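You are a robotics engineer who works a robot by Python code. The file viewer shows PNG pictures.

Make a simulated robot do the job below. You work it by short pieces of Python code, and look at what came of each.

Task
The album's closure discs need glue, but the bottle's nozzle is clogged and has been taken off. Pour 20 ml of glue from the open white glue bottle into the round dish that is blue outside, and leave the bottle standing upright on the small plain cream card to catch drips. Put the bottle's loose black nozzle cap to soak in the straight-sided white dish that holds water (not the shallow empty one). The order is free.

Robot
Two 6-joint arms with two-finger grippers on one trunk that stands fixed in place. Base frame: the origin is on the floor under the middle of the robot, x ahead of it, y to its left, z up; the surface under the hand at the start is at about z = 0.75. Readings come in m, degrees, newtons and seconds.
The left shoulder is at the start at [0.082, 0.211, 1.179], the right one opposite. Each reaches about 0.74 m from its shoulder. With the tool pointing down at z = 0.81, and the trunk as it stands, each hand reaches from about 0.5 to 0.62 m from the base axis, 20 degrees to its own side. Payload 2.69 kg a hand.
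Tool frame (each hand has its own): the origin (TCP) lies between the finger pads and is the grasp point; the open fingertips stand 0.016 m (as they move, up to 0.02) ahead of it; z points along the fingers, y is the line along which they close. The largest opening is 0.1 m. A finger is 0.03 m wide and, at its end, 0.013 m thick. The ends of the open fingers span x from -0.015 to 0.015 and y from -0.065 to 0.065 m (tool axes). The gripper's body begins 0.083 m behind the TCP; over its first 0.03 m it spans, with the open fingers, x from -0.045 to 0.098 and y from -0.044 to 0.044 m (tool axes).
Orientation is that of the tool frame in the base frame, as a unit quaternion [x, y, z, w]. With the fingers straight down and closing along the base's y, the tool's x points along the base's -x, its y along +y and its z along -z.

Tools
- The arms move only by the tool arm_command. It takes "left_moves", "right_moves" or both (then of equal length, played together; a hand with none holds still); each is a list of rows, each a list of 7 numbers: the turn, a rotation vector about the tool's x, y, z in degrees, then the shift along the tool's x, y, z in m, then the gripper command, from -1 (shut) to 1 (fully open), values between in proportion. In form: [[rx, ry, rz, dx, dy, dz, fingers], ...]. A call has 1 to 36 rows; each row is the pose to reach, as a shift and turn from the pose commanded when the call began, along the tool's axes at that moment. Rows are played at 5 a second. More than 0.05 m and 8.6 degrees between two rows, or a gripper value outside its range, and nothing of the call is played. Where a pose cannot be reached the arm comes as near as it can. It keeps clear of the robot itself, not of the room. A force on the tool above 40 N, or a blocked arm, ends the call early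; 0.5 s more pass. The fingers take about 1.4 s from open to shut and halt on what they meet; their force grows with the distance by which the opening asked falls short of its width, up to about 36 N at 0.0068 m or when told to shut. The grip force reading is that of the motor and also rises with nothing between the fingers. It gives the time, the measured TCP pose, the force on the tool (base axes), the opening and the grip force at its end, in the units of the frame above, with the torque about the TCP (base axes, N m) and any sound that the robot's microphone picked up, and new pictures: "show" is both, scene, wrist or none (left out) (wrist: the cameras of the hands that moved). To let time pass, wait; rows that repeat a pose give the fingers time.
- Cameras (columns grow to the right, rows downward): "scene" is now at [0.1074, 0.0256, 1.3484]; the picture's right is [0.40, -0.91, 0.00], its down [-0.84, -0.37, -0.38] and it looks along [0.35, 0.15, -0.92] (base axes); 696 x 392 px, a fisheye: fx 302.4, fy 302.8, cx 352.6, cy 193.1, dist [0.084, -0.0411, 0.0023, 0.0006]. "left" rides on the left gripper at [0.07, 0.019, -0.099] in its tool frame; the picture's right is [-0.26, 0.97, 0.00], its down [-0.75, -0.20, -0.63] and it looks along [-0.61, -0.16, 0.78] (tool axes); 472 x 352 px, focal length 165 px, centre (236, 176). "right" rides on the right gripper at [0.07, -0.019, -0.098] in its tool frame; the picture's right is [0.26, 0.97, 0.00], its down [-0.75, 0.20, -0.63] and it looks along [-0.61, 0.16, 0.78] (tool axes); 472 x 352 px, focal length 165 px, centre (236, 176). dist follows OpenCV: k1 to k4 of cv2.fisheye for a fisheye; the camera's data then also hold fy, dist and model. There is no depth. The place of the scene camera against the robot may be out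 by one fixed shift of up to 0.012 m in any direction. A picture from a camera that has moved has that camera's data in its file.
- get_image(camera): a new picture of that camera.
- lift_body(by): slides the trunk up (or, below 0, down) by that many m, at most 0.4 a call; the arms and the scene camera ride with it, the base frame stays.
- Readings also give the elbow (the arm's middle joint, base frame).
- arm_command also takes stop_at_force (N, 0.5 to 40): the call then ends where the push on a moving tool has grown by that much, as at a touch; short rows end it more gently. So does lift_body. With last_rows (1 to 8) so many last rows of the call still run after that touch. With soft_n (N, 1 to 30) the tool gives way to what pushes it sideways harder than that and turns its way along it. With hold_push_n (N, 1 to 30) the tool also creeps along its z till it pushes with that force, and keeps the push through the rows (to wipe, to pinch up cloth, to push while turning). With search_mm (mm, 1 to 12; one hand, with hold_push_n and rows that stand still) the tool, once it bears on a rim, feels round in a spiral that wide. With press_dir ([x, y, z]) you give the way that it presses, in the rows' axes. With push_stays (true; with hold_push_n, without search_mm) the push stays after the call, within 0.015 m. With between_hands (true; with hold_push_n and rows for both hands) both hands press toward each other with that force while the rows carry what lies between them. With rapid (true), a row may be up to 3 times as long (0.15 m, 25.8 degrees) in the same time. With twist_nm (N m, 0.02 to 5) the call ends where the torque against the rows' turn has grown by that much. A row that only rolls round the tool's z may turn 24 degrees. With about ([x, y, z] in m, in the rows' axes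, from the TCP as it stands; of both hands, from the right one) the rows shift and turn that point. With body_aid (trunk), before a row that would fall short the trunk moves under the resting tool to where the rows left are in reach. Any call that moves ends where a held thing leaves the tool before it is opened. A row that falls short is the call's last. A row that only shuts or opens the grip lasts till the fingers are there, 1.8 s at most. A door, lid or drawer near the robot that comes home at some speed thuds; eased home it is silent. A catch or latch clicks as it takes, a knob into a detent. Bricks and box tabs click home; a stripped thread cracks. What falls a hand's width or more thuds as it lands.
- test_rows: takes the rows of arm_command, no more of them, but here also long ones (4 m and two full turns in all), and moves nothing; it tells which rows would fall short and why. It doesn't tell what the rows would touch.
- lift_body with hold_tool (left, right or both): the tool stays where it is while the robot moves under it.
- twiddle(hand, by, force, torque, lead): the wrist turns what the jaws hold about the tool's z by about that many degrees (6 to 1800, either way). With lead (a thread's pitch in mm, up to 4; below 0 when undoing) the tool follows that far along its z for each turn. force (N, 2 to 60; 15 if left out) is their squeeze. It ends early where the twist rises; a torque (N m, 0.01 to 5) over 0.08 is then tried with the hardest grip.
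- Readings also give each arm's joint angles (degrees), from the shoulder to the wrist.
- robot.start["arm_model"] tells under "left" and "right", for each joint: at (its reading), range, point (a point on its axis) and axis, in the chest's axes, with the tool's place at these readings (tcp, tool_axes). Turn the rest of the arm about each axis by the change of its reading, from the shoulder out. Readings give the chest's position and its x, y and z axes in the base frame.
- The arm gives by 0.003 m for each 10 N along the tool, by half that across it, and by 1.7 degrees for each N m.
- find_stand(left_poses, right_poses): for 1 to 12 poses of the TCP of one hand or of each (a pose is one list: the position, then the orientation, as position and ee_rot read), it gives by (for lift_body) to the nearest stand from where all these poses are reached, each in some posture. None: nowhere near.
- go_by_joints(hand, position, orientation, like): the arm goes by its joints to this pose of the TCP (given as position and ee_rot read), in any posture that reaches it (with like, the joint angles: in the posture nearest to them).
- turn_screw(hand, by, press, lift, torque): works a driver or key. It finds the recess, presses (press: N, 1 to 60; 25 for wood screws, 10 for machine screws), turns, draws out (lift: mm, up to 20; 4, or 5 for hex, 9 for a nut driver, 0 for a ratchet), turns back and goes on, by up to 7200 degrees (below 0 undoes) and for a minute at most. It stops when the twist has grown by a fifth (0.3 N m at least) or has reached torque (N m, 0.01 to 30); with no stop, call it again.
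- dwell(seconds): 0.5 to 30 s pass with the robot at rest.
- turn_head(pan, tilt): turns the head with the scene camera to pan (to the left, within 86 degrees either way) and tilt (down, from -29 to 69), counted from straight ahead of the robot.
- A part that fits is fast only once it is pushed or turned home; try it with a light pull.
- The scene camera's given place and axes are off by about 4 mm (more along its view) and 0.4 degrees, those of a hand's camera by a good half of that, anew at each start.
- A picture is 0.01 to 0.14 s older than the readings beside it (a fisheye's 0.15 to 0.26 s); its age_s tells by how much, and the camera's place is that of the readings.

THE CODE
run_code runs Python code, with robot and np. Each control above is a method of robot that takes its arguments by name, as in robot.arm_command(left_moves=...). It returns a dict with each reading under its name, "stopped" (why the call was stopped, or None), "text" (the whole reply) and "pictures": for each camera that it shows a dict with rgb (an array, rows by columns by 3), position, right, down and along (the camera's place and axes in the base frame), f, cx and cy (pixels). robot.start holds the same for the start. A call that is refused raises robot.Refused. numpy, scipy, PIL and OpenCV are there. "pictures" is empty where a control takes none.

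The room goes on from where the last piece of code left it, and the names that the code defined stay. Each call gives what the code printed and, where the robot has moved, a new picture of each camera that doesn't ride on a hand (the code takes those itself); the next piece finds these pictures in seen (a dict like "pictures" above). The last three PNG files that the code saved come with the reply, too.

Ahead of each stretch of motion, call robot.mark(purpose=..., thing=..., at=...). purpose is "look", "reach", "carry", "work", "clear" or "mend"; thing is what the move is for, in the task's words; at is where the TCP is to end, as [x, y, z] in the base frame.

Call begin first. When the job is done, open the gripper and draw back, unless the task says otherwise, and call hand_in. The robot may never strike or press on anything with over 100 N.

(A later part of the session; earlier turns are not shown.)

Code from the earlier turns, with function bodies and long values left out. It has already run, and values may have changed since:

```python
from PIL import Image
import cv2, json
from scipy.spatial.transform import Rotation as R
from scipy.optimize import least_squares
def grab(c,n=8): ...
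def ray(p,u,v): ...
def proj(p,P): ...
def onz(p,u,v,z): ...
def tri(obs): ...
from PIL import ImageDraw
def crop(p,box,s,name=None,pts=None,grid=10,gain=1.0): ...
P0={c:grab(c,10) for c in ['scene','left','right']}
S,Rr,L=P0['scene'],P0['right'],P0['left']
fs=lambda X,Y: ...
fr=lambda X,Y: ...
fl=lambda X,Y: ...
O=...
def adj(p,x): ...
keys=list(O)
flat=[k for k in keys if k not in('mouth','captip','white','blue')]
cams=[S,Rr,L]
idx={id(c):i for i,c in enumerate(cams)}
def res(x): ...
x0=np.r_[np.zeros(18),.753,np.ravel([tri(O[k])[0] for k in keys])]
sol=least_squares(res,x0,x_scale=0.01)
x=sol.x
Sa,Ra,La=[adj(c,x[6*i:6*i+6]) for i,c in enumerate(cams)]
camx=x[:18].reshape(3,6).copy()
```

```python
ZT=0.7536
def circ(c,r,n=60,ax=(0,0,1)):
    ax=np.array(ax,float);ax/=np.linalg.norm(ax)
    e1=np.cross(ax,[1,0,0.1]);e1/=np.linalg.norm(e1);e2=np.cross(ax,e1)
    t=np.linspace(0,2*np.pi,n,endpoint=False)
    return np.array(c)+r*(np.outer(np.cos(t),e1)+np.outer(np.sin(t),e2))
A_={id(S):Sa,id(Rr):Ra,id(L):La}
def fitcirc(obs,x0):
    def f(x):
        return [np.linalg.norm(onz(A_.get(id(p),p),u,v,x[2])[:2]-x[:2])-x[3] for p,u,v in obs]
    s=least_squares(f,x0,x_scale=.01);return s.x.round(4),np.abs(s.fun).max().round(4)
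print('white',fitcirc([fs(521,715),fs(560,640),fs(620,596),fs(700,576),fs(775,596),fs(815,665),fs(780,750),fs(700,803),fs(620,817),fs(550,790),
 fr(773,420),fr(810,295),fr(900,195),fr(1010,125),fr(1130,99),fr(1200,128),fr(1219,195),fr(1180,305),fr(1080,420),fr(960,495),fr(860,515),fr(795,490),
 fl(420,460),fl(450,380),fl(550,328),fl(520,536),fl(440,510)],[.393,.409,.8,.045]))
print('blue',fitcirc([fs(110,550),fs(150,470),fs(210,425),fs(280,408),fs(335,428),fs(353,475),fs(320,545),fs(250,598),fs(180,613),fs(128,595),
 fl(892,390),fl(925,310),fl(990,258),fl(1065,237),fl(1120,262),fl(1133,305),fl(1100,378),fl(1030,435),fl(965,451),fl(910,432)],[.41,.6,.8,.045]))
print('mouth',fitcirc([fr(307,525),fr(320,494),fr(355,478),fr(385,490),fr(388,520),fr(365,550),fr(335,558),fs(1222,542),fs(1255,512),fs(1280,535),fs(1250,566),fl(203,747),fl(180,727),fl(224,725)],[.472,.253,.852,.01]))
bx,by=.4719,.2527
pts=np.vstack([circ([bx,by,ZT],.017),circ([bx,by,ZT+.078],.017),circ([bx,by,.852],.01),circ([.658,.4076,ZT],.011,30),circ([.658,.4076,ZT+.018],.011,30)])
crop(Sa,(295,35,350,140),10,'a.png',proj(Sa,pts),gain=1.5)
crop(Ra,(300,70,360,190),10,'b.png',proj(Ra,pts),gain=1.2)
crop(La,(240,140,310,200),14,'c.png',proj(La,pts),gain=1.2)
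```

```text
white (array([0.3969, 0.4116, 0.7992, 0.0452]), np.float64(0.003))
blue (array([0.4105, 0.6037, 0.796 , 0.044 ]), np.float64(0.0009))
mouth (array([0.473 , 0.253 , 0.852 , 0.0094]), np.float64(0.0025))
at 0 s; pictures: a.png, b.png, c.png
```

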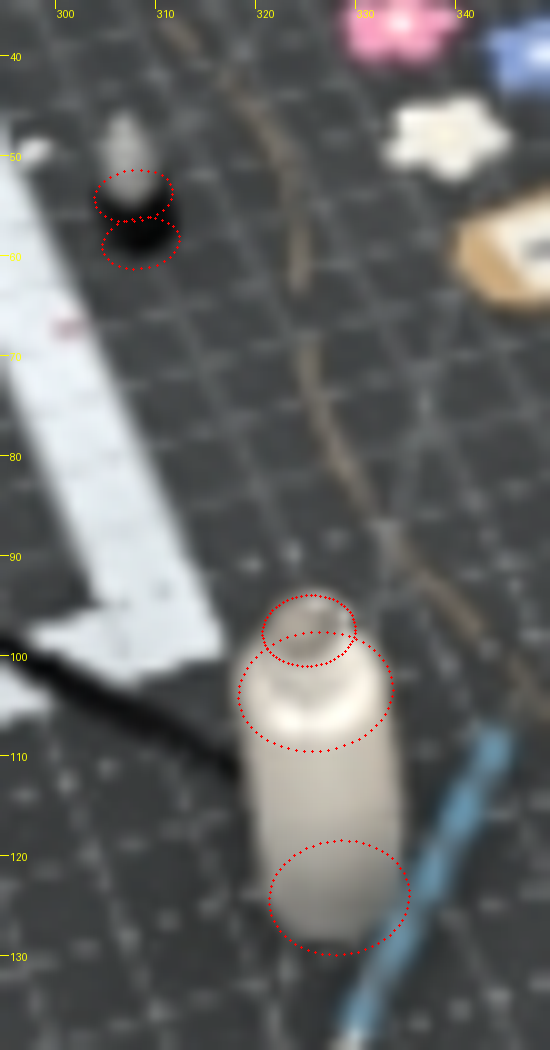

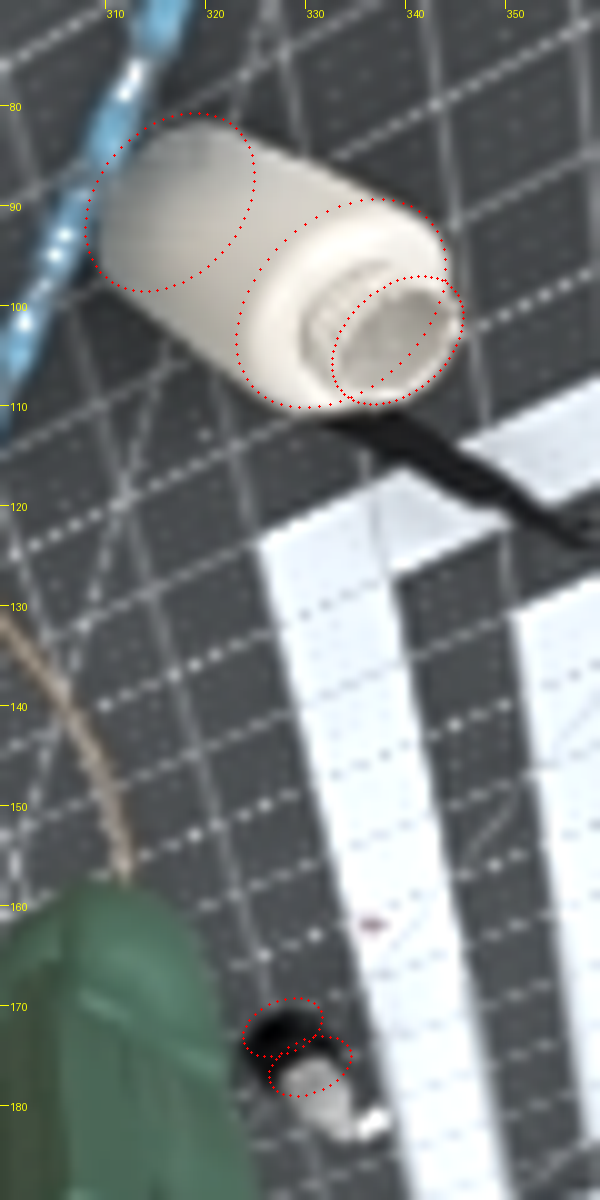

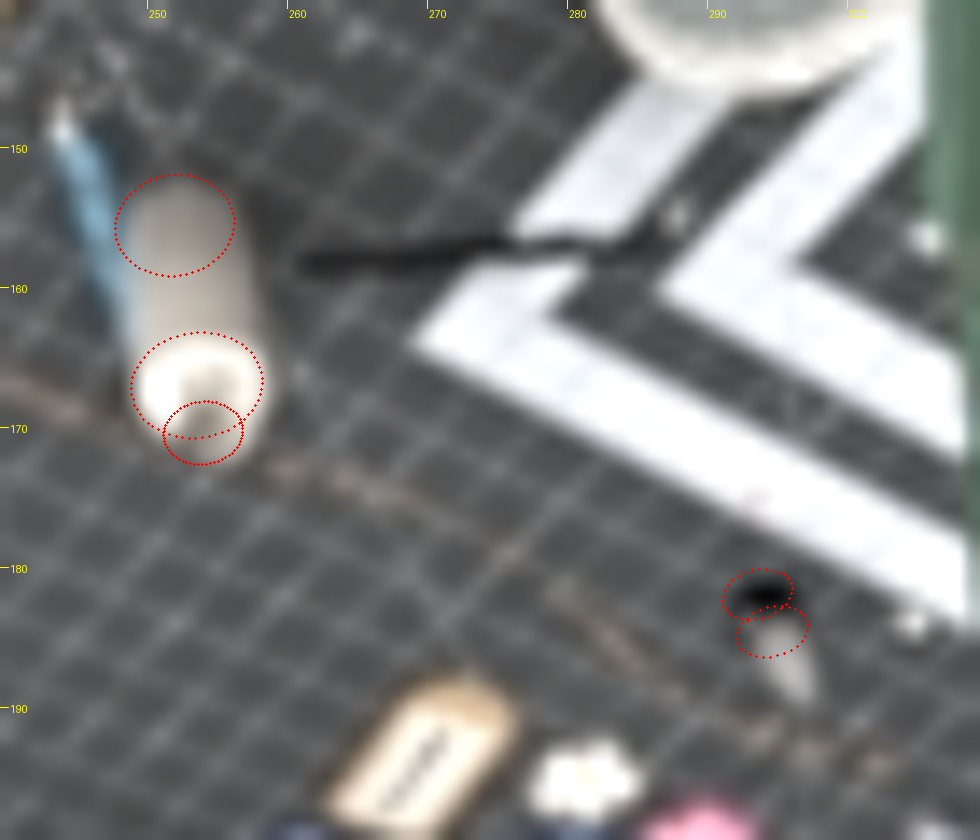

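```python
AM=robot.start['arm_model']
CH0=np.array(robot.start['chest position'])
def rot(ax,a):
    x,y,z=ax;K=np.array([[0,-z,y],[z,0,-x],[-y,x,0]]);return np.eye(3)+np.sin(a)*K+(1-np.cos(a))*K@K
JI=[0,1,3,4,5,6]
def fk(q6,h='left',dz=0.):
    m=AM[h];Rm=np.eye(3);t=np.zeros(3);pts=[]
    for q,i in zip(q6,JI):
        p=np.array(m['point'][i]);a=np.array(m['axis'][i]);a=a/np.linalg.norm(a)
        pts.append(Rm@p+t)
        Ri=rot(a,np.radians(q-m['at'][i]))
        t=Rm@(p-Ri@p)+t;Rm=Rm@Ri
    off=CH0+[0,0,dz]
    return Rm@np.array(m['tcp'])+t+off,Rm@np.array(m['tool_axes']).T,np.array(pts)+off
LO=np.array([AM['left']['range'][i][0] for i in JI]);HI=np.array([AM['left']['range'][i][1] for i in JI])
def ik(P,Rm,q0,h='left',dz=0.):
    def f(q):
        p,r,_=fk(q,h,dz);return np.r_[(p-P)*1000,(r-Rm).ravel()*150]
    s=least_squares(f,np.clip(q0,LO+.01,HI-.01),bounds=(LO,HI),max_nfev=40)
    return s.x,np.linalg.norm(s.fun)
def ikall(P,Rm,h='left',dz=0.,n=14):
    rng=np.random.default_rng(0);out=[]
    for i in range(n):
        q,e=ik(P,Rm,rng.uniform(LO,HI),h,dz)
        if e<1 and not any(np.abs(q-o).max()<2 for o in out): out.append(q)
    return out
def tool(az,pitch,camup=True):
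    a,p=np.radians(az),np.radians(pitch)
    z=np.array([np.cos(a)*np.cos(p),np.sin(a)*np.cos(p),-np.sin(p)])
    y=np.array([np.sin(a),-np.cos(a),0])*(1 if camup else -1)
    return np.stack([np.cross(y,z),y,z],1)
def sh(P,Rm,dz=0,h='left'):
    for q in ikall(np.array(P),Rm,h,dz): print('    ',q.round(0),'elbow',fk(q,h,dz)[2][2].round(2))
import time;t=time.time()
for az in (-20,0,20,40):
  for pt in (30,):
    print('bottle',az,pt);sh([.472,.253,.80],tool(az,pt))
for az in (20,40,60):
    print('card',az);sh([.527,.529,.80],tool(az,30))
for dz in (0,-.1,-.2):
  for pt in (30,45,60):
    print('cap',dz,pt);sh([.66,.409,.778],tool(20,pt),dz)
print(time.time()-t)
```

```text
bottle -20 30
     [  -5.   26.   90. -117.   32.  -44.] elbow [0.07 0.34 0.91]
     [ -6.  10. 111.  32. -48. 156.] elbow [0.06 0.26 0.89]
bottle 0 30
     [  -7.   20.  105. -164.   37.    5.] elbow [0.06 0.31 0.9 ]
bottle 20 30
     [ -6.   6. 112. 163.  50.  26.] elbow [0.07 0.24 0.89]
     [  -5.  -16.   98.  -41.  -36. -151.] elbow [0.07 0.13 0.9 ]
bottle 40 30
     [ -1.  -7. 109. 135.  60.  41.] elbow [0.09 0.18 0.89]
     [   1.  -19.   85.  -71.  -47. -115.] elbow [0.1  0.12 0.9 ]
card 20
     [   9.   45.   54. -121.   14.  -13.] elbow [0.14 0.41 0.98]
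     [   9.   33.   69.    8.  -23. -151.] elbow [0.14 0.37 0.94]
card 40
     [  13.   26.   63.  -27.  -35. -115.] elbow [0.17 0.34 0.93]
card 60
     [ 21.  35.  67. 160.  60.  68.] elbow [0.2  0.37 0.97]
     [ 22.  22.  51. -41. -50. -96.] elbow [0.21 0.31 0.94]
cap 0 30
cap 0 45
cap 0 60
cap -0.1 30
     [  33.   19.   61.   -9.  -39. -147.] elbow [0.26 0.29 0.86]
cap -0.1 45
     [  42.   36.   50. -157.   52.   11.] elbow [0.28 0.36 0.93]
     [  41.   22.   57.    5.  -57. -156.] elbow [0.29 0.29 0.9 ]
cap -0.1 60
     [  57.   36.   22. -153.   57.    0.] elbow [0.33 0.34 0.99]
     [  55.   25.   37.   13.  -65. -163.] elbow [0.33 0.29 0.96]
cap -0.2 30
     [  37.   42.   73. -161.   56.   22.] elbow [0.26 0.38 0.83]
     [  37.   24.   78.   -1.  -60. -152.] elbow [0.27 0.31 0.78]
cap -0.2 45
     [  47.   42.   61. -154.   69.   14.] elbow [0.29 0.37 0.86]
     [  46.   27.   71.    9.  -75. -157.] elbow [0.31 0.31 0.82]
cap -0.2 60
     [  60.   42.   38. -154.   76.    5.] elbow [0.33 0.35 0.92]
     [  59.   29.   51.   15.  -83. -162.] elbow [0.34 0.3  0.88]
4.243215084075928
at 0 s; pictures: none, as the robot has not moved
```

```python
r=robot.get_image(camera='left');print(r['text'])
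print('edge',onz(Sa,300,176,.75),onz(Sa,500,108,.75),onz(Sa,453,113,ZT))
BLUE=np.array([.4105,.6037,.796]);WH=np.array([.3965,.411,.799]);CARD=np.array([.527,.5294,ZT])
def pourpose(az,pt,side,tilt,lip,hm=.05):
    T=tool(az,pt);a=np.array([np.cos(np.radians(az)),np.sin(np.radians(az)),0])
    d=side*np.cross([0,0,1],a)   # side +1: left
    Q=rot(np.cross([0,0,1],d),np.radians(tilt))
    return np.array(lip)-Q@(np.array([0,0,hm])+.008*d),Q@T
for dz in (-.08,):
 for az in (-20,0,20):
    print('bottle',az);sh([.472,.253,.80],tool(az,30),dz)
 for az in (0,20,40):
    print('card',az);sh([.527,.529,.80],tool(az,30),dz)
 for side in (1,-1):
  for az in (0,20,40,60,80):
    P,T=pourpose(az,30,side,0,[.4105,.6037,.92])
    for q in ikall(P,T,dz=dz):
        s=f'{dz} side {side} az {az}: '
        for tl in range(0,121,10):
            P,T=pourpose(az,30,side,tl,[.4105,.6037,np.interp(tl,[0,80],[.92,.83])])
            q,e=ik(P,T,q,dz=dz)
            if e>1: s+=f' fail@{tl}';break
            if tl%40==0:s+=str(q.round().astype(int))
        print(s)
```

```text
taken
edge [0.32215263 0.25132895 0.75      ] [ 0.7230155  -0.13825434  0.75      ] [ 0.63743998 -0.0189692   0.7536    ]
bottle -20
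     [  -3.   38.  107. -128.   42.  -15.] elbow [0.08 0.39 0.87]
     [ -4.  14. 126.  28. -62. 169.] elbow [0.08 0.28 0.81]
bottle 0
     [  -3.   29.  121. -164.   56.   17.] elbow [0.08 0.35 0.84]
bottle 20
     [  -1.  -21.  115.  -34.  -54. -168.] elbow [0.09 0.11 0.82]
card 0
     [  8.  53.  56. -76.  29. -59.] elbow [0.13 0.44 0.93]
card 20
     [   7.   57.   74. -139.   29.   18.] elbow [0.12 0.45 0.94]
     [   6.   41.   87.   13.  -39. -147.] elbow [0.13 0.4  0.88]
card 40
     [  12.   32.   84.  -13.  -53. -126.] elbow [0.16 0.36 0.86]
-0.08 side 1 az 0: [-25  76  76 -21  21 -85][-10  64  53 -27  54 -59] fail@80
-0.08 side 1 az 0: [-27  95  85 164 -13 109][-12  79  67 157 -45 135][ 11  65  27 156 -83 155] fail@90
-0.08 side 1 az 20: [ -27   95   88 -141    9   63] fail@10
-0.08 side 1 az 20: [ -28   76   99    5  -19 -101][ -25   74   98   75   -1 -138] fail@50
-0.08 side 1 az 40: [ -16   88   99 -155   44   79] fail@40
-0.08 side 1 az 40: [ -16   65  107    4  -52 -104][-18  58  95  -6 -19 -66] fail@60
-0.08 side 1 az 60: [   0   75  100 -163   74   78] fail@20
-0.08 side 1 az 60: [  -1   50  103   -6  -77 -107][ -8  48  97 -13 -46 -65][-10  49  74 -82 -20  38][  -7   48   66 -108  -39   98]
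-0.08 side 1 az 80: [  14   41   90  -18  -92 -104][  5  39  90 -23 -65 -62][  0  37  74 -59 -41   5][  2  38  63 -90 -49  69]
-0.08 side -1 az 0: [-22  75  69 -24  26 -84] fail@40
-0.08 side -1 az 0: [-24  93  82 157 -17 114] fail@10
-0.08 side -1 az 20: [-29  84  80 -70   2 -19] fail@30
-0.08 side -1 az 20: [-29  77  95   3 -14 -99][ -19   60   91  -15  -34 -136][ -12   49   73  -61  -36 -139][  -9   48   63  -95  -45 -144]
-0.08 side -1 az 40: [ -19   91   98 -156   40   83] fail@30
-0.08 side -1 az 40: [ -20   68  105    4  -48 -100][  -9   50   96  -18  -62 -140][  -4   39   77  -52  -59 -158][  -3   39   65  -79  -60 -171]
-0.08 side -1 az 60: [  -4   78  101 -161   71   81] fail@10
-0.08 side -1 az 60: [  -4   54  105   -4  -76 -104][   3   41   90  -26  -83 -140][   7   33   69  -53  -79 -161] fail@110
-0.08 side -1 az 80: [  10   43   94  -16  -93 -103][  16   35   75  -33  -98 -135][  21   30   50  -54  -95 -157] fail@110
at 0 s; pictures: none, as the robot has not moved
```

```python
q0=np.array([AM['left']['at'][i] for i in JI])
for dz in (-.1,-.12):
  for az in (5,15):
    for pt in (45,55):
        print('cap',dz,az,pt);sh([.66,.409,.778],tool(az,pt),dz);sh([.66,.409,.84],tool(az,pt),dz)
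dz=-.11
for az in (-10,0,15):
  for pt in (50,70,85):
    print('white',az,pt);sh([.3965,.411,.79],tool(az,pt),dz)
for az in (-20,-10):
    print('bottle',az);T=tool(az,25);sh(np.array([.472,.253,.797])-.07*T[:,2],T,dz);sh([.472,.253,.797],T,dz);sh([.472,.253,.87],T,dz)
for az in (-10,0):
    T=tool(az,25);print('way',az);sh([.48,.41,.87],T,dz);sh([.43,.56,.87],T,dz);sh([.43,.55,.84],T,dz);sh([.527,.529,.797],T,dz)
```

```text
cap -0.1 5 45
     [  41.   39.   41. -136.   46.  -17.] elbow [0.28 0.37 0.93]
     [  43.   43.   51. -137.   57.  -10.] elbow [0.28 0.38 0.95]
cap -0.1 5 55
     [  51.   39.   28. -139.   54.  -20.] elbow [0.31 0.35 0.97]
     [  52.   42.   39. -141.   65.  -14.] elbow [0.31 0.37 0.98]
cap -0.1 15 45
     [  41.   37.   48. -150.   49.    3.] elbow [0.28 0.36 0.93]
     [  40.   24.   59.   10.  -56. -163.] elbow [0.29 0.3  0.9 ]
     [  43.   41.   57. -150.   61.    6.] elbow [0.28 0.37 0.95]
     [  42.   27.   68.   13.  -68. -162.] elbow [0.29 0.31 0.91]
cap -0.1 15 55
     [  50.   37.   34. -149.   56.   -3.] elbow [0.31 0.35 0.96]
     [  49.   25.   48.   15.  -64. -167.] elbow [0.31 0.3  0.93]
     [  52.   41.   44. -149.   68.    1.] elbow [0.31 0.36 0.98]
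     [  51.   28.   57.   17.  -75. -166.] elbow [0.32 0.31 0.95]
cap -0.12 5 45
     [  42.   40.   45. -137.   50.  -14.] elbow [0.28 0.37 0.92]
     [  44.   44.   53. -137.   60.   -8.] elbow [0.28 0.39 0.94]
cap -0.12 5 55
     [  51.   40.   33. -140.   58.  -17.] elbow [0.31 0.36 0.95]
     [  53.   44.   41. -141.   68.  -12.] elbow [0.31 0.37 0.97]
cap -0.12 15 45
     [  42.   39.   51. -150.   53.    4.] elbow [0.28 0.37 0.92]
     [  41.   25.   62.   11.  -60. -163.] elbow [0.29 0.31 0.88]
     [  45.   43.   58. -149.   64.    7.] elbow [0.28 0.38 0.94]
     [  44.   28.   70.   14.  -71. -162.] elbow [0.3  0.32 0.9 ]
cap -0.12 15 55
     [  50.   39.   38. -149.   60.   -1.] elbow [0.31 0.36 0.95]
     [  49.   26.   52.   16.  -68. -166.] elbow [0.32 0.3  0.91]
     [  53.   42.   46. -149.   71.    2.] elbow [0.31 0.37 0.97]
     [  52.   29.   59.   17.  -79. -165.] elbow [0.32 0.31 0.93]
white -10 50
     [ -19.   80.  104. -101.   35.   -3.] elbow [0.05 0.5  1.01]
     [ -21.   68.  128.   46.  -49. -155.] elbow [0.02 0.48 0.96]
white -10 70
     [   1.   72.   98. -107.   73.   -2.] elbow [0.1  0.49 0.98]
     [  -2.   64.  125.   60.  -84. -160.] elbow [0.09 0.47 0.94]
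white -10 85
     [  15.   63.   90. -116.   99.   -5.] elbow [0.15 0.47 0.95]
     [  12.   53.  116.   60. -111. -164.] elbow [0.15 0.44 0.9 ]
white 0 50
     [ -16.   81.  110. -118.   40.   23.] elbow [0.05 0.5  1.02]
     [ -18.   60.  131.   35.  -60. -146.] elbow [0.02 0.46 0.92]
white 0 70
     [   1.   72.  101. -111.   75.   11.] elbow [0.1  0.49 0.98]
     [  -1.   60.  126.   54.  -89. -150.] elbow [0.09 0.46 0.92]
white 0 85
     [  15.   63.   91. -117.  100.    5.] elbow [0.15 0.46 0.95]
     [  12.   52.  117.   58. -112. -154.] elbow [0.15 0.44 0.9 ]
white 15 50
     [ -11.   76.  118. -135.   57.   48.] elbow [0.07 0.49 0.99]
     [ -11.   45.  134.   22.  -79. -139.] elbow [0.04 0.42 0.86]
white 15 70
     [   4.   70.  105. -119.   81.   30.] elbow [0.11 0.48 0.97]
     [   2.   53.  128.   45.  -99. -137.] elbow [0.1  0.44 0.89]
     [-62. 145. 104. -33.  -0.   2.] elbow [0.22 0.41 1.2 ]
white 15 85
     [  15.   63.   92. -118.  101.   21.] elbow [0.15 0.46 0.95]
     [  13.   51.  117.   56. -114. -139.] elbow [0.15 0.43 0.89]
bottle -20
     [ -15.   62.  123. -130.   27.   10.] elbow [0.04 0.47 0.93]
     [  -4.   41.  110. -126.   37.  -13.] elbow [0.08 0.4  0.85]
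     [ -5.  16. 129.  29. -59. 171.] elbow [0.07 0.29 0.79]
     [   2.   56.  120. -128.   44.    9.] elbow [0.11 0.45 0.9 ]
bottle -10
     [ -13.   55.  135. -154.   45.   33.] elbow [0.04 0.45 0.9 ]
     [  -4.   38.  119. -149.   44.   10.] elbow [0.08 0.39 0.84]
     [   4.   51.  129. -146.   57.   26.] elbow [0.12 0.44 0.89]
way -10
     [-10.  73.  98. -92.  19. -18.] elbow [0.07 0.49 0.98]
     [ -11.   63.  121.   37.  -32. -153.] elbow [0.05 0.47 0.93]
     [-23.  77.  78. -15.  28. -94.] elbow [0.03 0.49 1.  ]
     [-20.  71.  76. -24.  28. -91.] elbow [0.03 0.48 0.97]
     [-21.  89.  86. 164. -19. 100.] elbow [0.06 0.5  1.06]
     [ 10.  54.  51. -57.  39. -81.] elbow [0.14 0.44 0.9 ]
     [  6.  60.  80.  91. -30. 145.] elbow [0.12 0.46 0.92]
way 0
     [  -7.   79.  109. -137.   27.   39.] elbow [0.08 0.5  1.01]
     [  -8.   53.  125.   21.  -45. -144.] elbow [0.06 0.44 0.89]
     [ -29.  100.   87. -159.  -12.   78.] elbow [0.07 0.5  1.11]
     [-37. 102. 105. 116.  14. 162.] elbow [0.06 0.5  1.12]
     [-24.  72.  86. -23.  11. -87.] elbow [0.02 0.48 0.98]
     [-26.  93.  96. 164.  -1. 107.] elbow [0.05 0.5  1.07]
     [-27.  93.  99. 152.   1. 119.] elbow [0.05 0.5  1.07]
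     [ -27.   74.  100.   32.   -3. -139.] elbow [0.01 0.49 0.99]
     [  5.  55.  61. -68.  25. -63.] elbow [0.12 0.45 0.9 ]
at 0 s; pictures: none, as the robot has not moved
```

```python
from scipy.spatial.transform import Slerp
from scipy.interpolate import CubicSpline, PchipInterpolator
dz=-.1
qe=np.array([40,48,68,-143,63,5.])
print(fk(qe,dz=dz)[:2])
for s in np.linspace(0,1,11):
    q=q0+(qe-q0)*s;p,r,pts=fk(q,dz=dz);print(p.round(3),r[:,2].round(2),r[:,0].round(2))
CAP=np.array([.660,.409,ZT])
Tc=tool(10,50);pre=CAP+[0,0,.026]-.085*Tc[:,2]+[0,0,.01];print(pre)
p0=fk(q0,dz=dz)[0]
for azend in (10,370):
    q=q0.copy()
    for s in np.linspace(0,1,21):
        P=p0+(pre-p0)*s;P[2]=p0[2]+(pre[2]-p0[2])*s
        T=tool(180+(azend-180)*s,90-40*s**2)
        q,e=ik(P,T,q,dz=dz);print(azend,round(s,2),P.round(2),q.round(),round(e,1))
```

```text
(array([0.64472202, 0.41768671, 0.89446663]), array([[ 0.63204161,  0.18338269,  0.75292377],
       [ 0.09403175, -0.98256623,  0.16037968],
       [ 0.76920832, -0.0305679 , -0.63826654]]))
[0.183 0.265 1.119] [ 0.  0. -1.] [-1.  0. -0.]
[0.242 0.28  1.12 ] [ 0.19 -0.07 -0.98] [-0.95 -0.28 -0.16]
[0.302 0.296 1.122] [ 0.35 -0.12 -0.93] [-0.8  -0.56 -0.23]
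[0.361 0.315 1.123] [ 0.5  -0.16 -0.85] [-0.57 -0.8  -0.18]
[0.417 0.337 1.118] [ 0.61 -0.17 -0.77] [-0.3  -0.95 -0.04]
[0.469 0.361 1.106] [ 0.7  -0.14 -0.7 ] [-0.03 -0.98  0.17]
[0.517 0.384 1.083] [ 0.76 -0.1  -0.65] [ 0.22 -0.89  0.39]
[0.56  0.404 1.05 ] [ 0.79 -0.04 -0.61] [ 0.42 -0.7   0.58]
[0.596 0.418 1.006] [ 0.8   0.03 -0.61] [ 0.55 -0.45  0.7 ]
[0.624 0.423 0.953] [ 0.78  0.1  -0.62] [ 0.62 -0.17  0.76]
[0.645 0.418 0.894] [ 0.75  0.16 -0.64] [0.63 0.09 0.77]
[0.60619311 0.39951239 0.85471378]
10 0.0 [0.18 0.26 1.12] [  41.  129.  124.  -35.  103. -141.] 0.0
10 0.05 [0.2  0.27 1.11] [  35.  128.  123.  -39.   99. -152.] 0.0
10 0.1 [0.22 0.28 1.09] [  29.  129.  122.  -42.   95. -165.] 0.0
10 0.15 [0.25 0.29 1.08] [  26.  125.  121.  -46.   94. -172.] 9.1
10 0.2 [0.27 0.29 1.07] [  34.  108.  121.  -56.  104. -172.] 26.9
10 0.25 [0.29 0.3  1.05] [  41.   92.  120.  -64.  115. -172.] 34.6
10 0.3 [0.31 0.31 1.04] [  41.   87.  123.  -69.  115. -172.] 55.5
10 0.35 [0.33 0.31 1.03] [  41.   83.  127.  -73.  115. -172.] 83.2
10 0.4 [0.35 0.32 1.01] [  41.   80.  131.  -76.  115. -172.] 113.5
10 0.45 [0.37 0.33 1.  ] [  41.   79.  135.  -80.  115. -172.] 144.9
10 0.5 [0.39 0.33 0.99] [  41.   78.  140.  -83.  115. -172.] 176.8
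10 0.55 [0.42 0.34 0.97] [  41.   77.  144.  -87.  115. -172.] 208.5
10 0.6 [0.44 0.35 0.96] [  40.   76.  144.  -90.  115. -172.] 240.7
10 0.65 [0.46 0.35 0.95] [  39.   75.  144.  -95.  115. -172.] 273.0
10 0.7 [0.48 0.36 0.93] [  37.   75.  144. -100.  115. -172.] 304.5
10 0.75 [0.5  0.37 0.92] [ -34.  147.  112. -164.   -1. -172.] 144.9
10 0.8 [0.52 0.37 0.91] [ -34.  147.  110. -164.   -2. -172.] 155.6
10 0.85 [0.54 0.38 0.89] [ -34.  147.  108. -164.   -3. -172.] 173.4
10 0.9 [0.56 0.39 0.88] [ -34.  147.  107. -164.   -3. -172.] 196.3
10 0.95 [0.59 0.39 0.87] [ -34.  147.  106. -164.   -3. -172.] 222.5
10 1.0 [0.61 0.4  0.85] [ -34.  147.  104. -164.   -4. -172.] 250.7
370 0.0 [0.18 0.26 1.12] [  41.  129.  124.  -35.  103. -141.] 0.0
370 0.05 [0.2  0.27 1.11] [  35.  128.  123.  -39.   99. -134.] 0.0
370 0.1 [0.22 0.28 1.09] [  29.  129.  121.  -42.   96. -128.] 0.0
370 0.15 [0.25 0.29 1.08] [  22.  130.  119.  -44.   91. -123.] 0.0
370 0.2 [0.27 0.29 1.07] [  14.  132.  117.  -44.   86. -119.] 0.0
370 0.25 [0.29 0.3  1.05] [   7.  135.  113.  -43.   81. -114.] 0.0
370 0.3 [0.31 0.31 1.04] [  -1.  138.  110.  -41.   76. -110.] 0.0
370 0.35 [0.33 0.31 1.03] [  -8.  140.  106.  -38.   71. -107.] 0.0
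370 0.4 [0.35 0.32 1.01] [ -15.  142.  102.  -33.   67. -103.] 0.0
370 0.45 [0.37 0.33 1.  ] [ -22.  144.   98.  -28.   63. -100.] 0.0
370 0.5 [0.39 0.33 0.99] [-28. 146.  95. -22.  60. -97.] 0.0
370 0.55 [0.42 0.34 0.97] [-34. 147.  92. -16.  56. -94.] 0.0
370 0.6 [0.44 0.35 0.96] [-38. 147.  90. -10.  52. -91.] 3.6
370 0.65 [0.46 0.35 0.95] [-42. 147.  89.  -4.  47. -88.] 7.7
370 0.7 [0.48 0.36 0.93] [-46. 147.  90.   4.  40. -86.] 12.4
370 0.75 [0.5  0.37 0.92] [-48. 147.  92.  13.  32. -86.] 18.5
370 0.8 [0.52 0.37 0.91] [-50. 147.  96.  25.  24. -89.] 27.4
370 0.85 [0.54 0.38 0.89] [-50. 147.  99.  37.  18. -93.] 42.4
370 0.9 [0.56 0.39 0.88] [-50. 147.  99.  42.  15. -90.] 64.1
370 0.95 [0.59 0.39 0.87] [-50. 147.  98.  39.  12. -79.] 89.4
370 1.0 [0.61 0.4  0.85] [-51. 147. 101. -25. -13.  -7.] 111.4
at 0 s; pictures: none, as the robot has not moved
```

```python
robot.mark(purpose='reach',thing='black nozzle cap',at=[0.660,0.409,0.779])
r=robot.lift_body(by=-0.1);print(r['text'])
def meas(r,h='left'): return np.array(r[h+'_position'],float),R.from_quat(r[h+'_ee_rot']).as_matrix()
cmd=list(meas(r));last=r
def torows(poses):
    P,T=cmd;rows=[]
    for p,t,g in poses:
        rows.append([float(v) for v in np.r_[np.degrees(R.from_matrix(T.T@t).as_rotvec()),T.T@(np.array(p)-P),g]])
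    return rows
def steps(poses):
    pp=[(cmd[0],cmd[1],0)]+list(poses)
    return (max(np.linalg.norm(np.array(a[0])-b[0]) for a,b in zip(pp,pp[1:])),max(np.degrees(R.from_matrix(a[1].T@b[1]).magnitude()) for a,b in zip(pp,pp[1:])))
def test(poses):
    print(len(poses),steps(poses));print(robot.test_rows(left_moves=torows(poses))['text'])
def go(poses,quiet=False,**k):
    global cmd,last
    r=robot.arm_command(left_moves=torows(poses),**k);last=r
    cmd=list(meas(r)) if r['stopped'] else [np.array(poses[-1][0],float),poses[-1][1]]
    if not quiet: print('\n'.join(l for l in r['text'].split('\n') if not l.startswith(('right','chest axes','head'))))
    return r
G=lambda w:float(np.clip(w/0.05-1,-1,1))
def ease(n,a=.3):
    t=np.linspace(0,1,400);v=np.minimum(np.minimum(t/a,(1-t)/a),1)+.08;s=np.cumsum(v);s=(s-s[0])/(s[-1]-s[0])
    return np.interp(np.arange(1,n+1)/n,t,s)
dz=r['chest position'][2]-CH0[2]
pre=CAP+[0,0,.026]-.07*Tc[:,2]+[0,0,.012]
qe,e=ik(pre,Tc,qe,dz=dz);print(qe,e)
path=[]
for s in ease(28,.2):
    p,t,_=fk(q0+(qe-q0)*s,dz=dz);path.append((p,R.from_matrix(t).as_matrix(),G(.1-.045*s)))
path[-1]=(pre,Tc,G(.055))
print(np.array([p[0] for p in path]).round(3)[::3])
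test(path)
```

```text
time_s: 1.8
left_position: [0.1836, 0.2645, 1.1201]
left_ee_rot: [0.0, 1.0, 0.0, 0.0]
left_contact_force: [0.2, 0.2, 0.2]
left_torque: [-0.01, -0.03, 0.01]
left_grip_width: 0.1
left_finger_force: 0.1
left_joint angles: [41.0, 128.9, 0.0, 123.7, -35.0, 102.7, -141.4]
left_elbow: [0.0322, 0.4364, 1.2504]
right_position: [0.5091, 0.0862, 0.94]
right_ee_rot: [0.0, 1.0, 0.0, 0.0]
right_contact_force: [-1.2, -0.4, -0.4]
right_torque: [0.01, -0.01, -0.01]
right_grip_width: 0.1001
right_finger_force: 0.2
right_joint angles: [88.6, -8.8, 0.0, 33.7, -163.8, 113.8, -146.4]
right_elbow: [0.3462, -0.0793, 1.0703]
trunk travel left (down, up): [-0.632, 0.308]
chest position: [-0.0008, -0.0002, 1.0739]
chest axes: [[1.0, 0.0, 0.0004], [0.0, 1.0, 0.0001], [-0.0004, -0.0001, 1.0]]
head pan, tilt: [23.9, 67.5]
[  37.15287465   46.02148427   68.84325591 -141.79207488   70.57827679
    5.42128305] 2.1213202988976043e-06
[[0.187 0.266 1.12 ]
 [0.224 0.277 1.119]
 [0.294 0.297 1.118]
 [0.368 0.323 1.111]
 [0.438 0.351 1.094]
 [0.5   0.379 1.06 ]
 [0.552 0.4   1.007]
 [0.591 0.41  0.937]
 [0.611 0.406 0.872]
 [0.616 0.401 0.845]]
28 (np.float64(0.02732718610161008), np.float64(9.112068132657376))
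left hand would fall short: row 25 (row 25: joint 3 at its end (1 is at the shoulder); short by 0.013 m and 254.0 degrees; another posture of the arm reaches the last pose; with body_aid the robot looks for a place from which the rows are in reach)
at 2 s; pictures: scene
```

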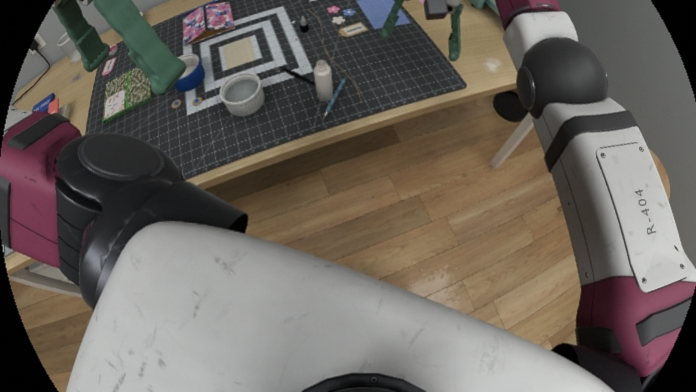

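```python
P1={c:grab(c,6) for c in ['scene','left','right']}
def torows(poses):
    P,T=cmd;rows=[];prev=np.zeros(3)
    for p,t,g in poses:
        v=np.degrees(R.from_matrix(T.T@t).as_rotvec());n=np.linalg.norm(v)
        if n>1:
            w=v*(n-360)/n
            if np.linalg.norm(w-prev)<np.linalg.norm(v-prev): v=w
        prev=v
        rows.append([float(a) for a in np.r_[v,T.T@(np.array(p)-P),g]])
    return rows
path=[]
for s in ease(31,.2):
    p,t,_=fk(q0+(qe-q0)*s,dz=dz);path.append((p,R.from_matrix(t).as_matrix(),G(.1-.045*s)))
path[-1]=(pre,Tc,G(.055))
test(path)
crop(P1['right'],(310,60,472,230),7,'b.png')
```

```text
31 (np.float64(0.02485792347821186), np.float64(8.231711143043201))
every row is in reach
at 2 s; pictures: scene, b.png
```

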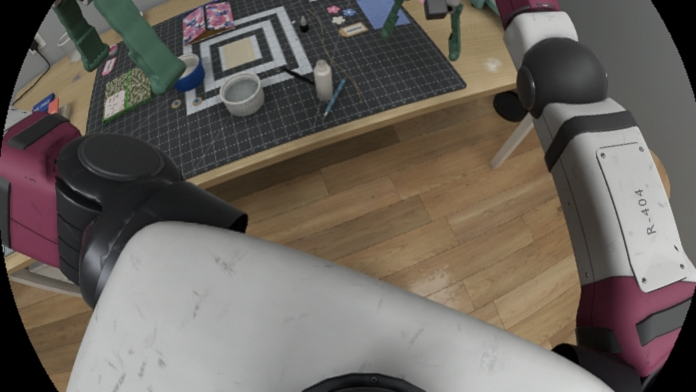

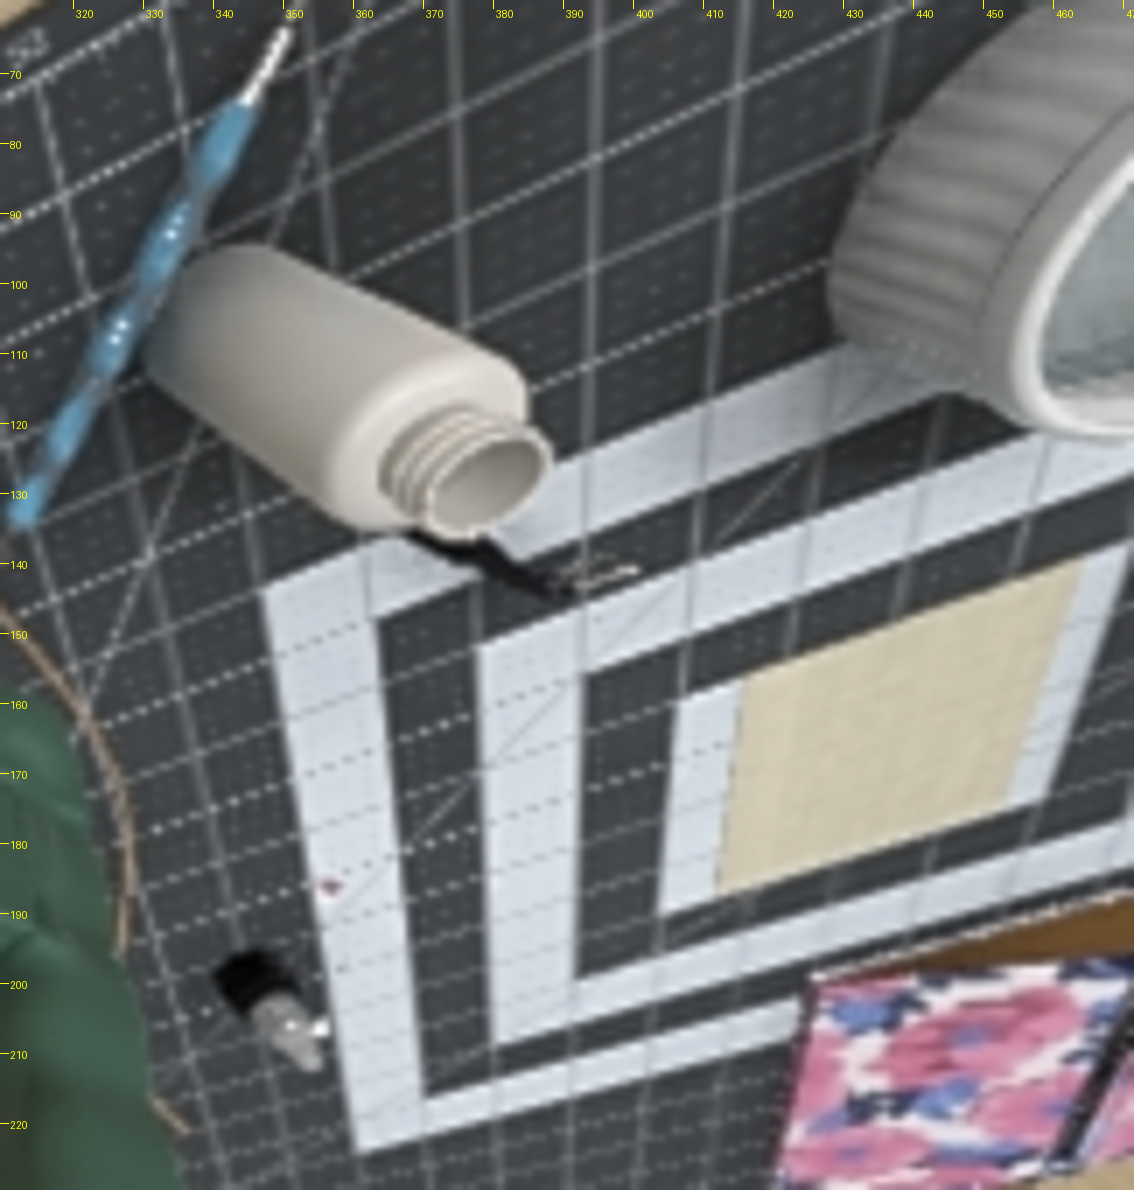

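```python
r=go(path)
def gl(n=6):
    p=grab('left',n);p['cx']=235.5;p['cy']=175.5;return p
L2=gl()
pts=np.vstack([circ(CAP,.011,30),circ(CAP+[0,0,.018],.011,30),CAP+[0,0,.048],[0.6192,0.4099,ZT],[0.6732,0.5283,ZT],[0.5306,0.3852,ZT],[0.5302,0.3134,ZT]])
crop(L2,(0,0,472,352),3,'a.png',proj(L2,pts),grid=50)
u,v=proj(L2,CAP+[0,0,.02])[0].astype(int)
crop(L2,(u-40,v-40,u+40,v+40),12,'b.png',proj(L2,pts),gain=1.5)
```

```text
time_s: 8.3
left_position: [0.6166, 0.4017, 0.8443]
left_ee_rot: [0.936, 0.084, 0.34, -0.028]
left_contact_force: [-0.7, -0.2, 0.2]
left_torque: [0.02, 0.04, -0.02]
left_grip_width: 0.0548
left_finger_force: 0.1
left_joint angles: [37.0, 46.0, 0.0, 68.8, -141.7, 70.4, 5.6]
left_elbow: [0.2557, 0.399, 0.944]
left joints allow a turn about the tool's z of: [170.0, -160.0]
trunk travel left (down, up): [-0.632, 0.308]
chest position: [0.0004, 0.0001, 1.074]
at 8 s; pictures: scene, a.png, b.png
```

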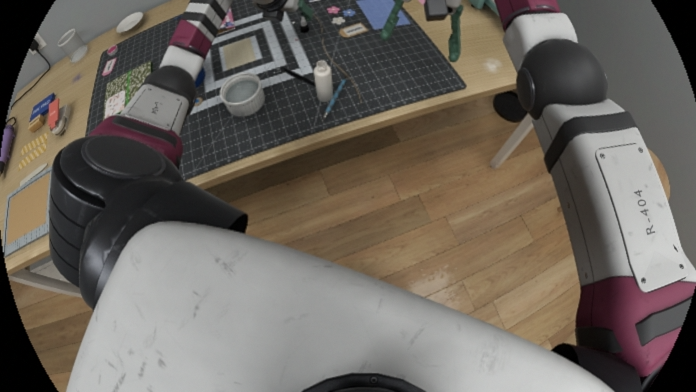

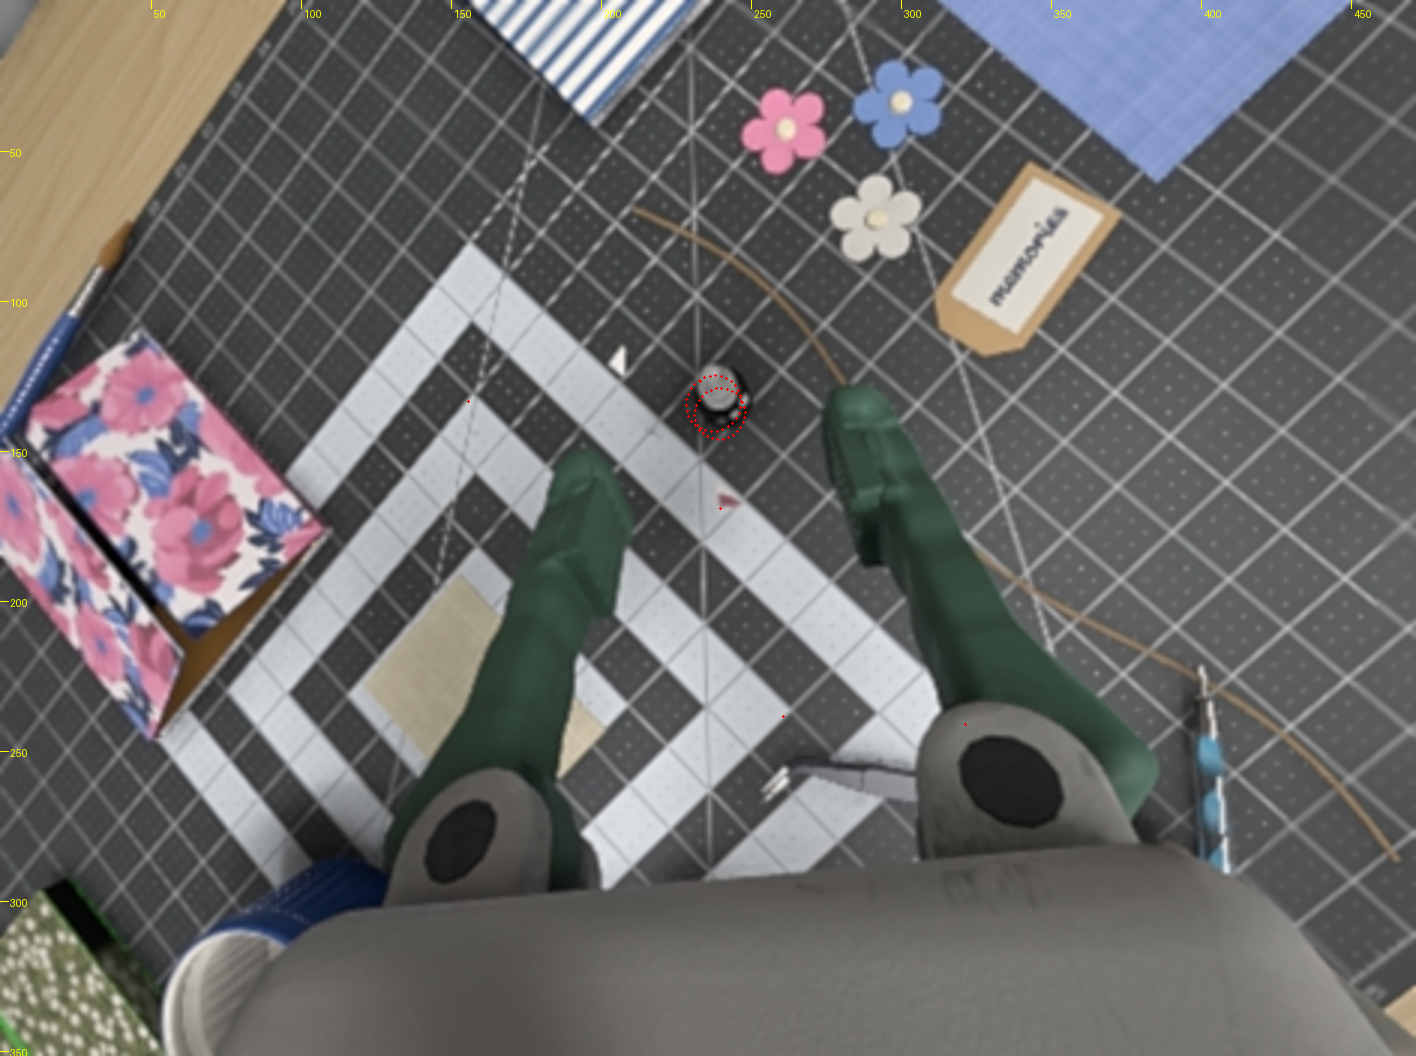

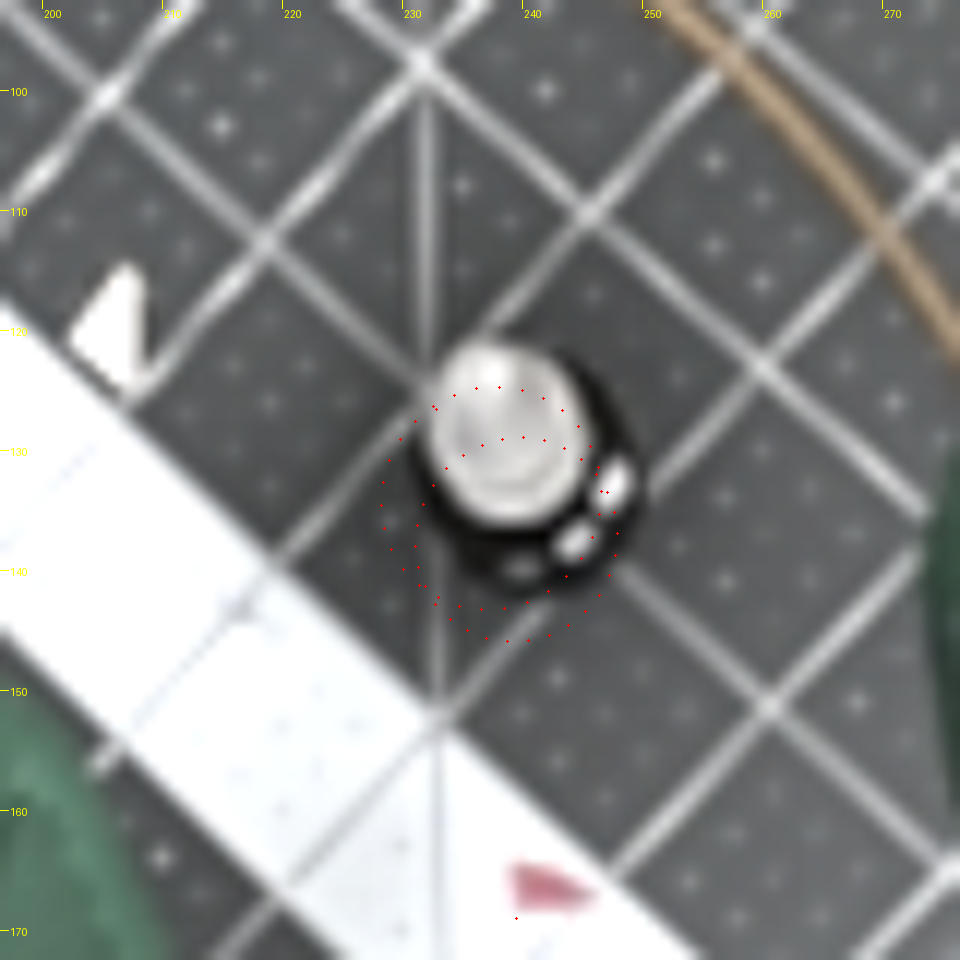

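```python
from scipy.ndimage import map_coordinates
for c in ('left','right'): P1[c]['cx']=235.5;P1[c]['cy']=175.5
def adjc(p,x):   # errors in the camera's own axes
    B=np.stack([p['right'],p['down'],p['along']],1)
    return adj(p,np.r_[B@x[:3],B@x[3:6]])
def matpt(m,uv):
    c,s=np.cos(m[2]),np.sin(m[2]);uv=np.atleast_2d(uv)*.0254*m[4]
    return np.stack([m[0]+c*uv[:,0]-s*uv[:,1],m[1]+s*uv[:,0]+c*uv[:,1],np.full(len(uv),m[3])],1)
E=[]
for h,sg in ((6,1),(5,-1),(4,1),(3,-1),(2,1)):
    for n in ([1,0],[-1,0],[0,1],[0,-1]):
        n=np.array(n,float);t=np.array([-n[1],n[0]])
        for s in np.arange(-h+.5,h,1.): E.append((n*h+t*s,n*sg,t))   # n*sg points white->dark
def edges(p,m):
    g=p['rgbf'];out=[]
    for c,n,t in E:
        a,b,tt=proj(p,matpt(m,[c,c+n*.5,c+t*.3]))
        tt=tt-a;tt/=np.linalg.norm(tt);nn=np.array([-tt[1],tt[0]]);w=(b-a)@nn;nn*=np.sign(w);w=min(abs(w),6)
        if not(8<a[0]<g.shape[1]-8 and 8<a[1]<g.shape[0]-8) or w<1.8: continue
        s=np.linspace(-w,w,41);xy=a+np.outer(s,nn)
        col=np.stack([map_coordinates(g[...,k],[xy[:,1],xy[:,0]],order=1) for k in range(3)],1);v=col.mean(1)
        if v[0]-v[-1]<70 or np.ptp(col[0])>25 or np.ptp(col[-1])>12 or v[-1]>100: continue
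        mid=(v[:4].mean()+v[-4:].mean())/2;i=np.where((v[:-1]>=mid)&(v[1:]<mid))[0]
        if len(i)!=1: continue
        i=i[0];out.append((c,nn,a+nn*(s[i]+(s[1]-s[0])*(v[i]-mid)/(v[i]-v[i+1]))))
    return [np.array(z) for z in zip(*out)]
views=[(0,S),(0,P1['scene']),(1,Rr),(1,P1['right']),(2,L),(2,P1['left']),(2,L2)]
def tocam(p,x):
    B=np.stack([p['right'],p['down'],p['along']],1);return np.r_[B.T@x[:3],B.T@x[3:]]
X=np.r_[np.ravel([tocam(c,camx[i]) for i,c in enumerate(cams)]),.5296,.5283,np.radians(45),ZT,1.]
def calib(X):
  for it in range(3):
    ob=[edges(adjc(p,X[6*i:6*i+6]),X[18:23]) for i,p in views]
    def f(x,show=False):
        r=[]
        for k,((i,p),o) in enumerate(zip(views,ob)):
            if not o: continue
            e=((proj(adjc(p,x[6*i:6*i+6]+x[23+6*k:29+6*k]),matpt(x[18:23],o[0]))-o[2])*o[1]).sum(1)
            if show: print(i,len(e),np.median(np.abs(e)).round(2))
            r+=list(e/.4)
        r+=list(x[0:3]/0.008)+list(x[3:6]/np.radians(.4))
        for i in (1,2): r+=list(x[6*i:6*i+3]/0.002)+list(x[6*i+3:6*i+6]/np.radians(.25))
        r+=list(x[23:]/np.tile([.0003]*3+[.0007]*3,len(views)));r.append((x[22]-1)/.003)
        return np.array(r)
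    s=least_squares(f,np.r_[X[:23],np.zeros(6*len(views))],x_scale=.01,loss='soft_l1');X=s.x[:23]
  f(s.x,True);print(X[:18].reshape(3,6).round(4),X[18:].round(4));return X
X=calib(X)
cS=lambda p:adjc(p,X[:6]);cR=lambda p:adjc(p,X[6:12]);cL=lambda p:adjc(p,X[12:18])
ZT=X[21]
R1=cR(P1['right']);f1=lambda a,b:(R1,310+a/7-.5,60+b/7-.5)
print('tip',tri([(cL(L2),237.2,123.3),f1(313,1062),(cS(S),)+fs(1099,135)[1:]]))
print('base',onz(cL(L2),241.6,133.8,ZT),onz(cL(L2),239,130,ZT+.022))
print('mouth',tri([f1(487,486),(cS(S),)+fs(1250,540)[1:],(cR(Rr),)+fr(348,517)[1:],(cL(L),)+fl(201,725)[1:]]))
```

```text
0 108 0.2
0 105 0.2
1 100 0.26
1 82 0.27
2 59 0.34
2 61 0.31
2 88 0.36
[[-0.0003  0.0066 -0.0062  0.0082 -0.0016  0.0043]
 [-0.0011  0.0004  0.0021 -0.0026  0.0015  0.0019]
 [-0.0026  0.0009 -0.0006 -0.0017 -0.0008  0.0001]] [0.5318 0.5283 0.7866 0.7544 1.    ]
tip (array([0.66290856, 0.4083742 , 0.79693879]), [0.0008717183224922854, 0.0009429423083740796, 0.0001263948434939962])
base [0.66348178 0.40884068 0.75439185] [0.66243877 0.40911249 0.77639185]
mouth (array([0.47409318, 0.2530853 , 0.85030981]), [0.0002606153634742891, 0.0015499634162545778, 0.0011282776316727838, 0.0013070308898694436])
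at 8 s; pictures: none, as the robot has not moved
```

```python
CAP=np.array([.663,.4088,ZT]);BOT=np.array([.474,.253,ZT])
pts=np.vstack([circ(CAP,.0105,30),circ(CAP+[0,0,.015],.0105,30),circ(CAP+[0,0,.021],.007,20),CAP+[0,0,.044],circ(BOT+[0,0,.003],.0168),circ(BOT+[0,0,.075],.0168),circ(BOT+[0,0,.083],.0095,30),circ(BOT+[0,0,.096],.009,30)])
crop(R1,(333,188,363,218),30,'a.png',proj(R1,pts),gain=2)
crop(R1,(325,88,395,145),16,'b.png',proj(R1,pts),gain=1)
print(onz(R1,*f1(487,486)[1:],.85),onz(R1,*f1(487,486)[1:],.853))
```

```text
[0.47417652 0.25376466 0.85      ] [0.47362875 0.25075788 0.853     ]
at 8 s; pictures: a.png, b.png
```

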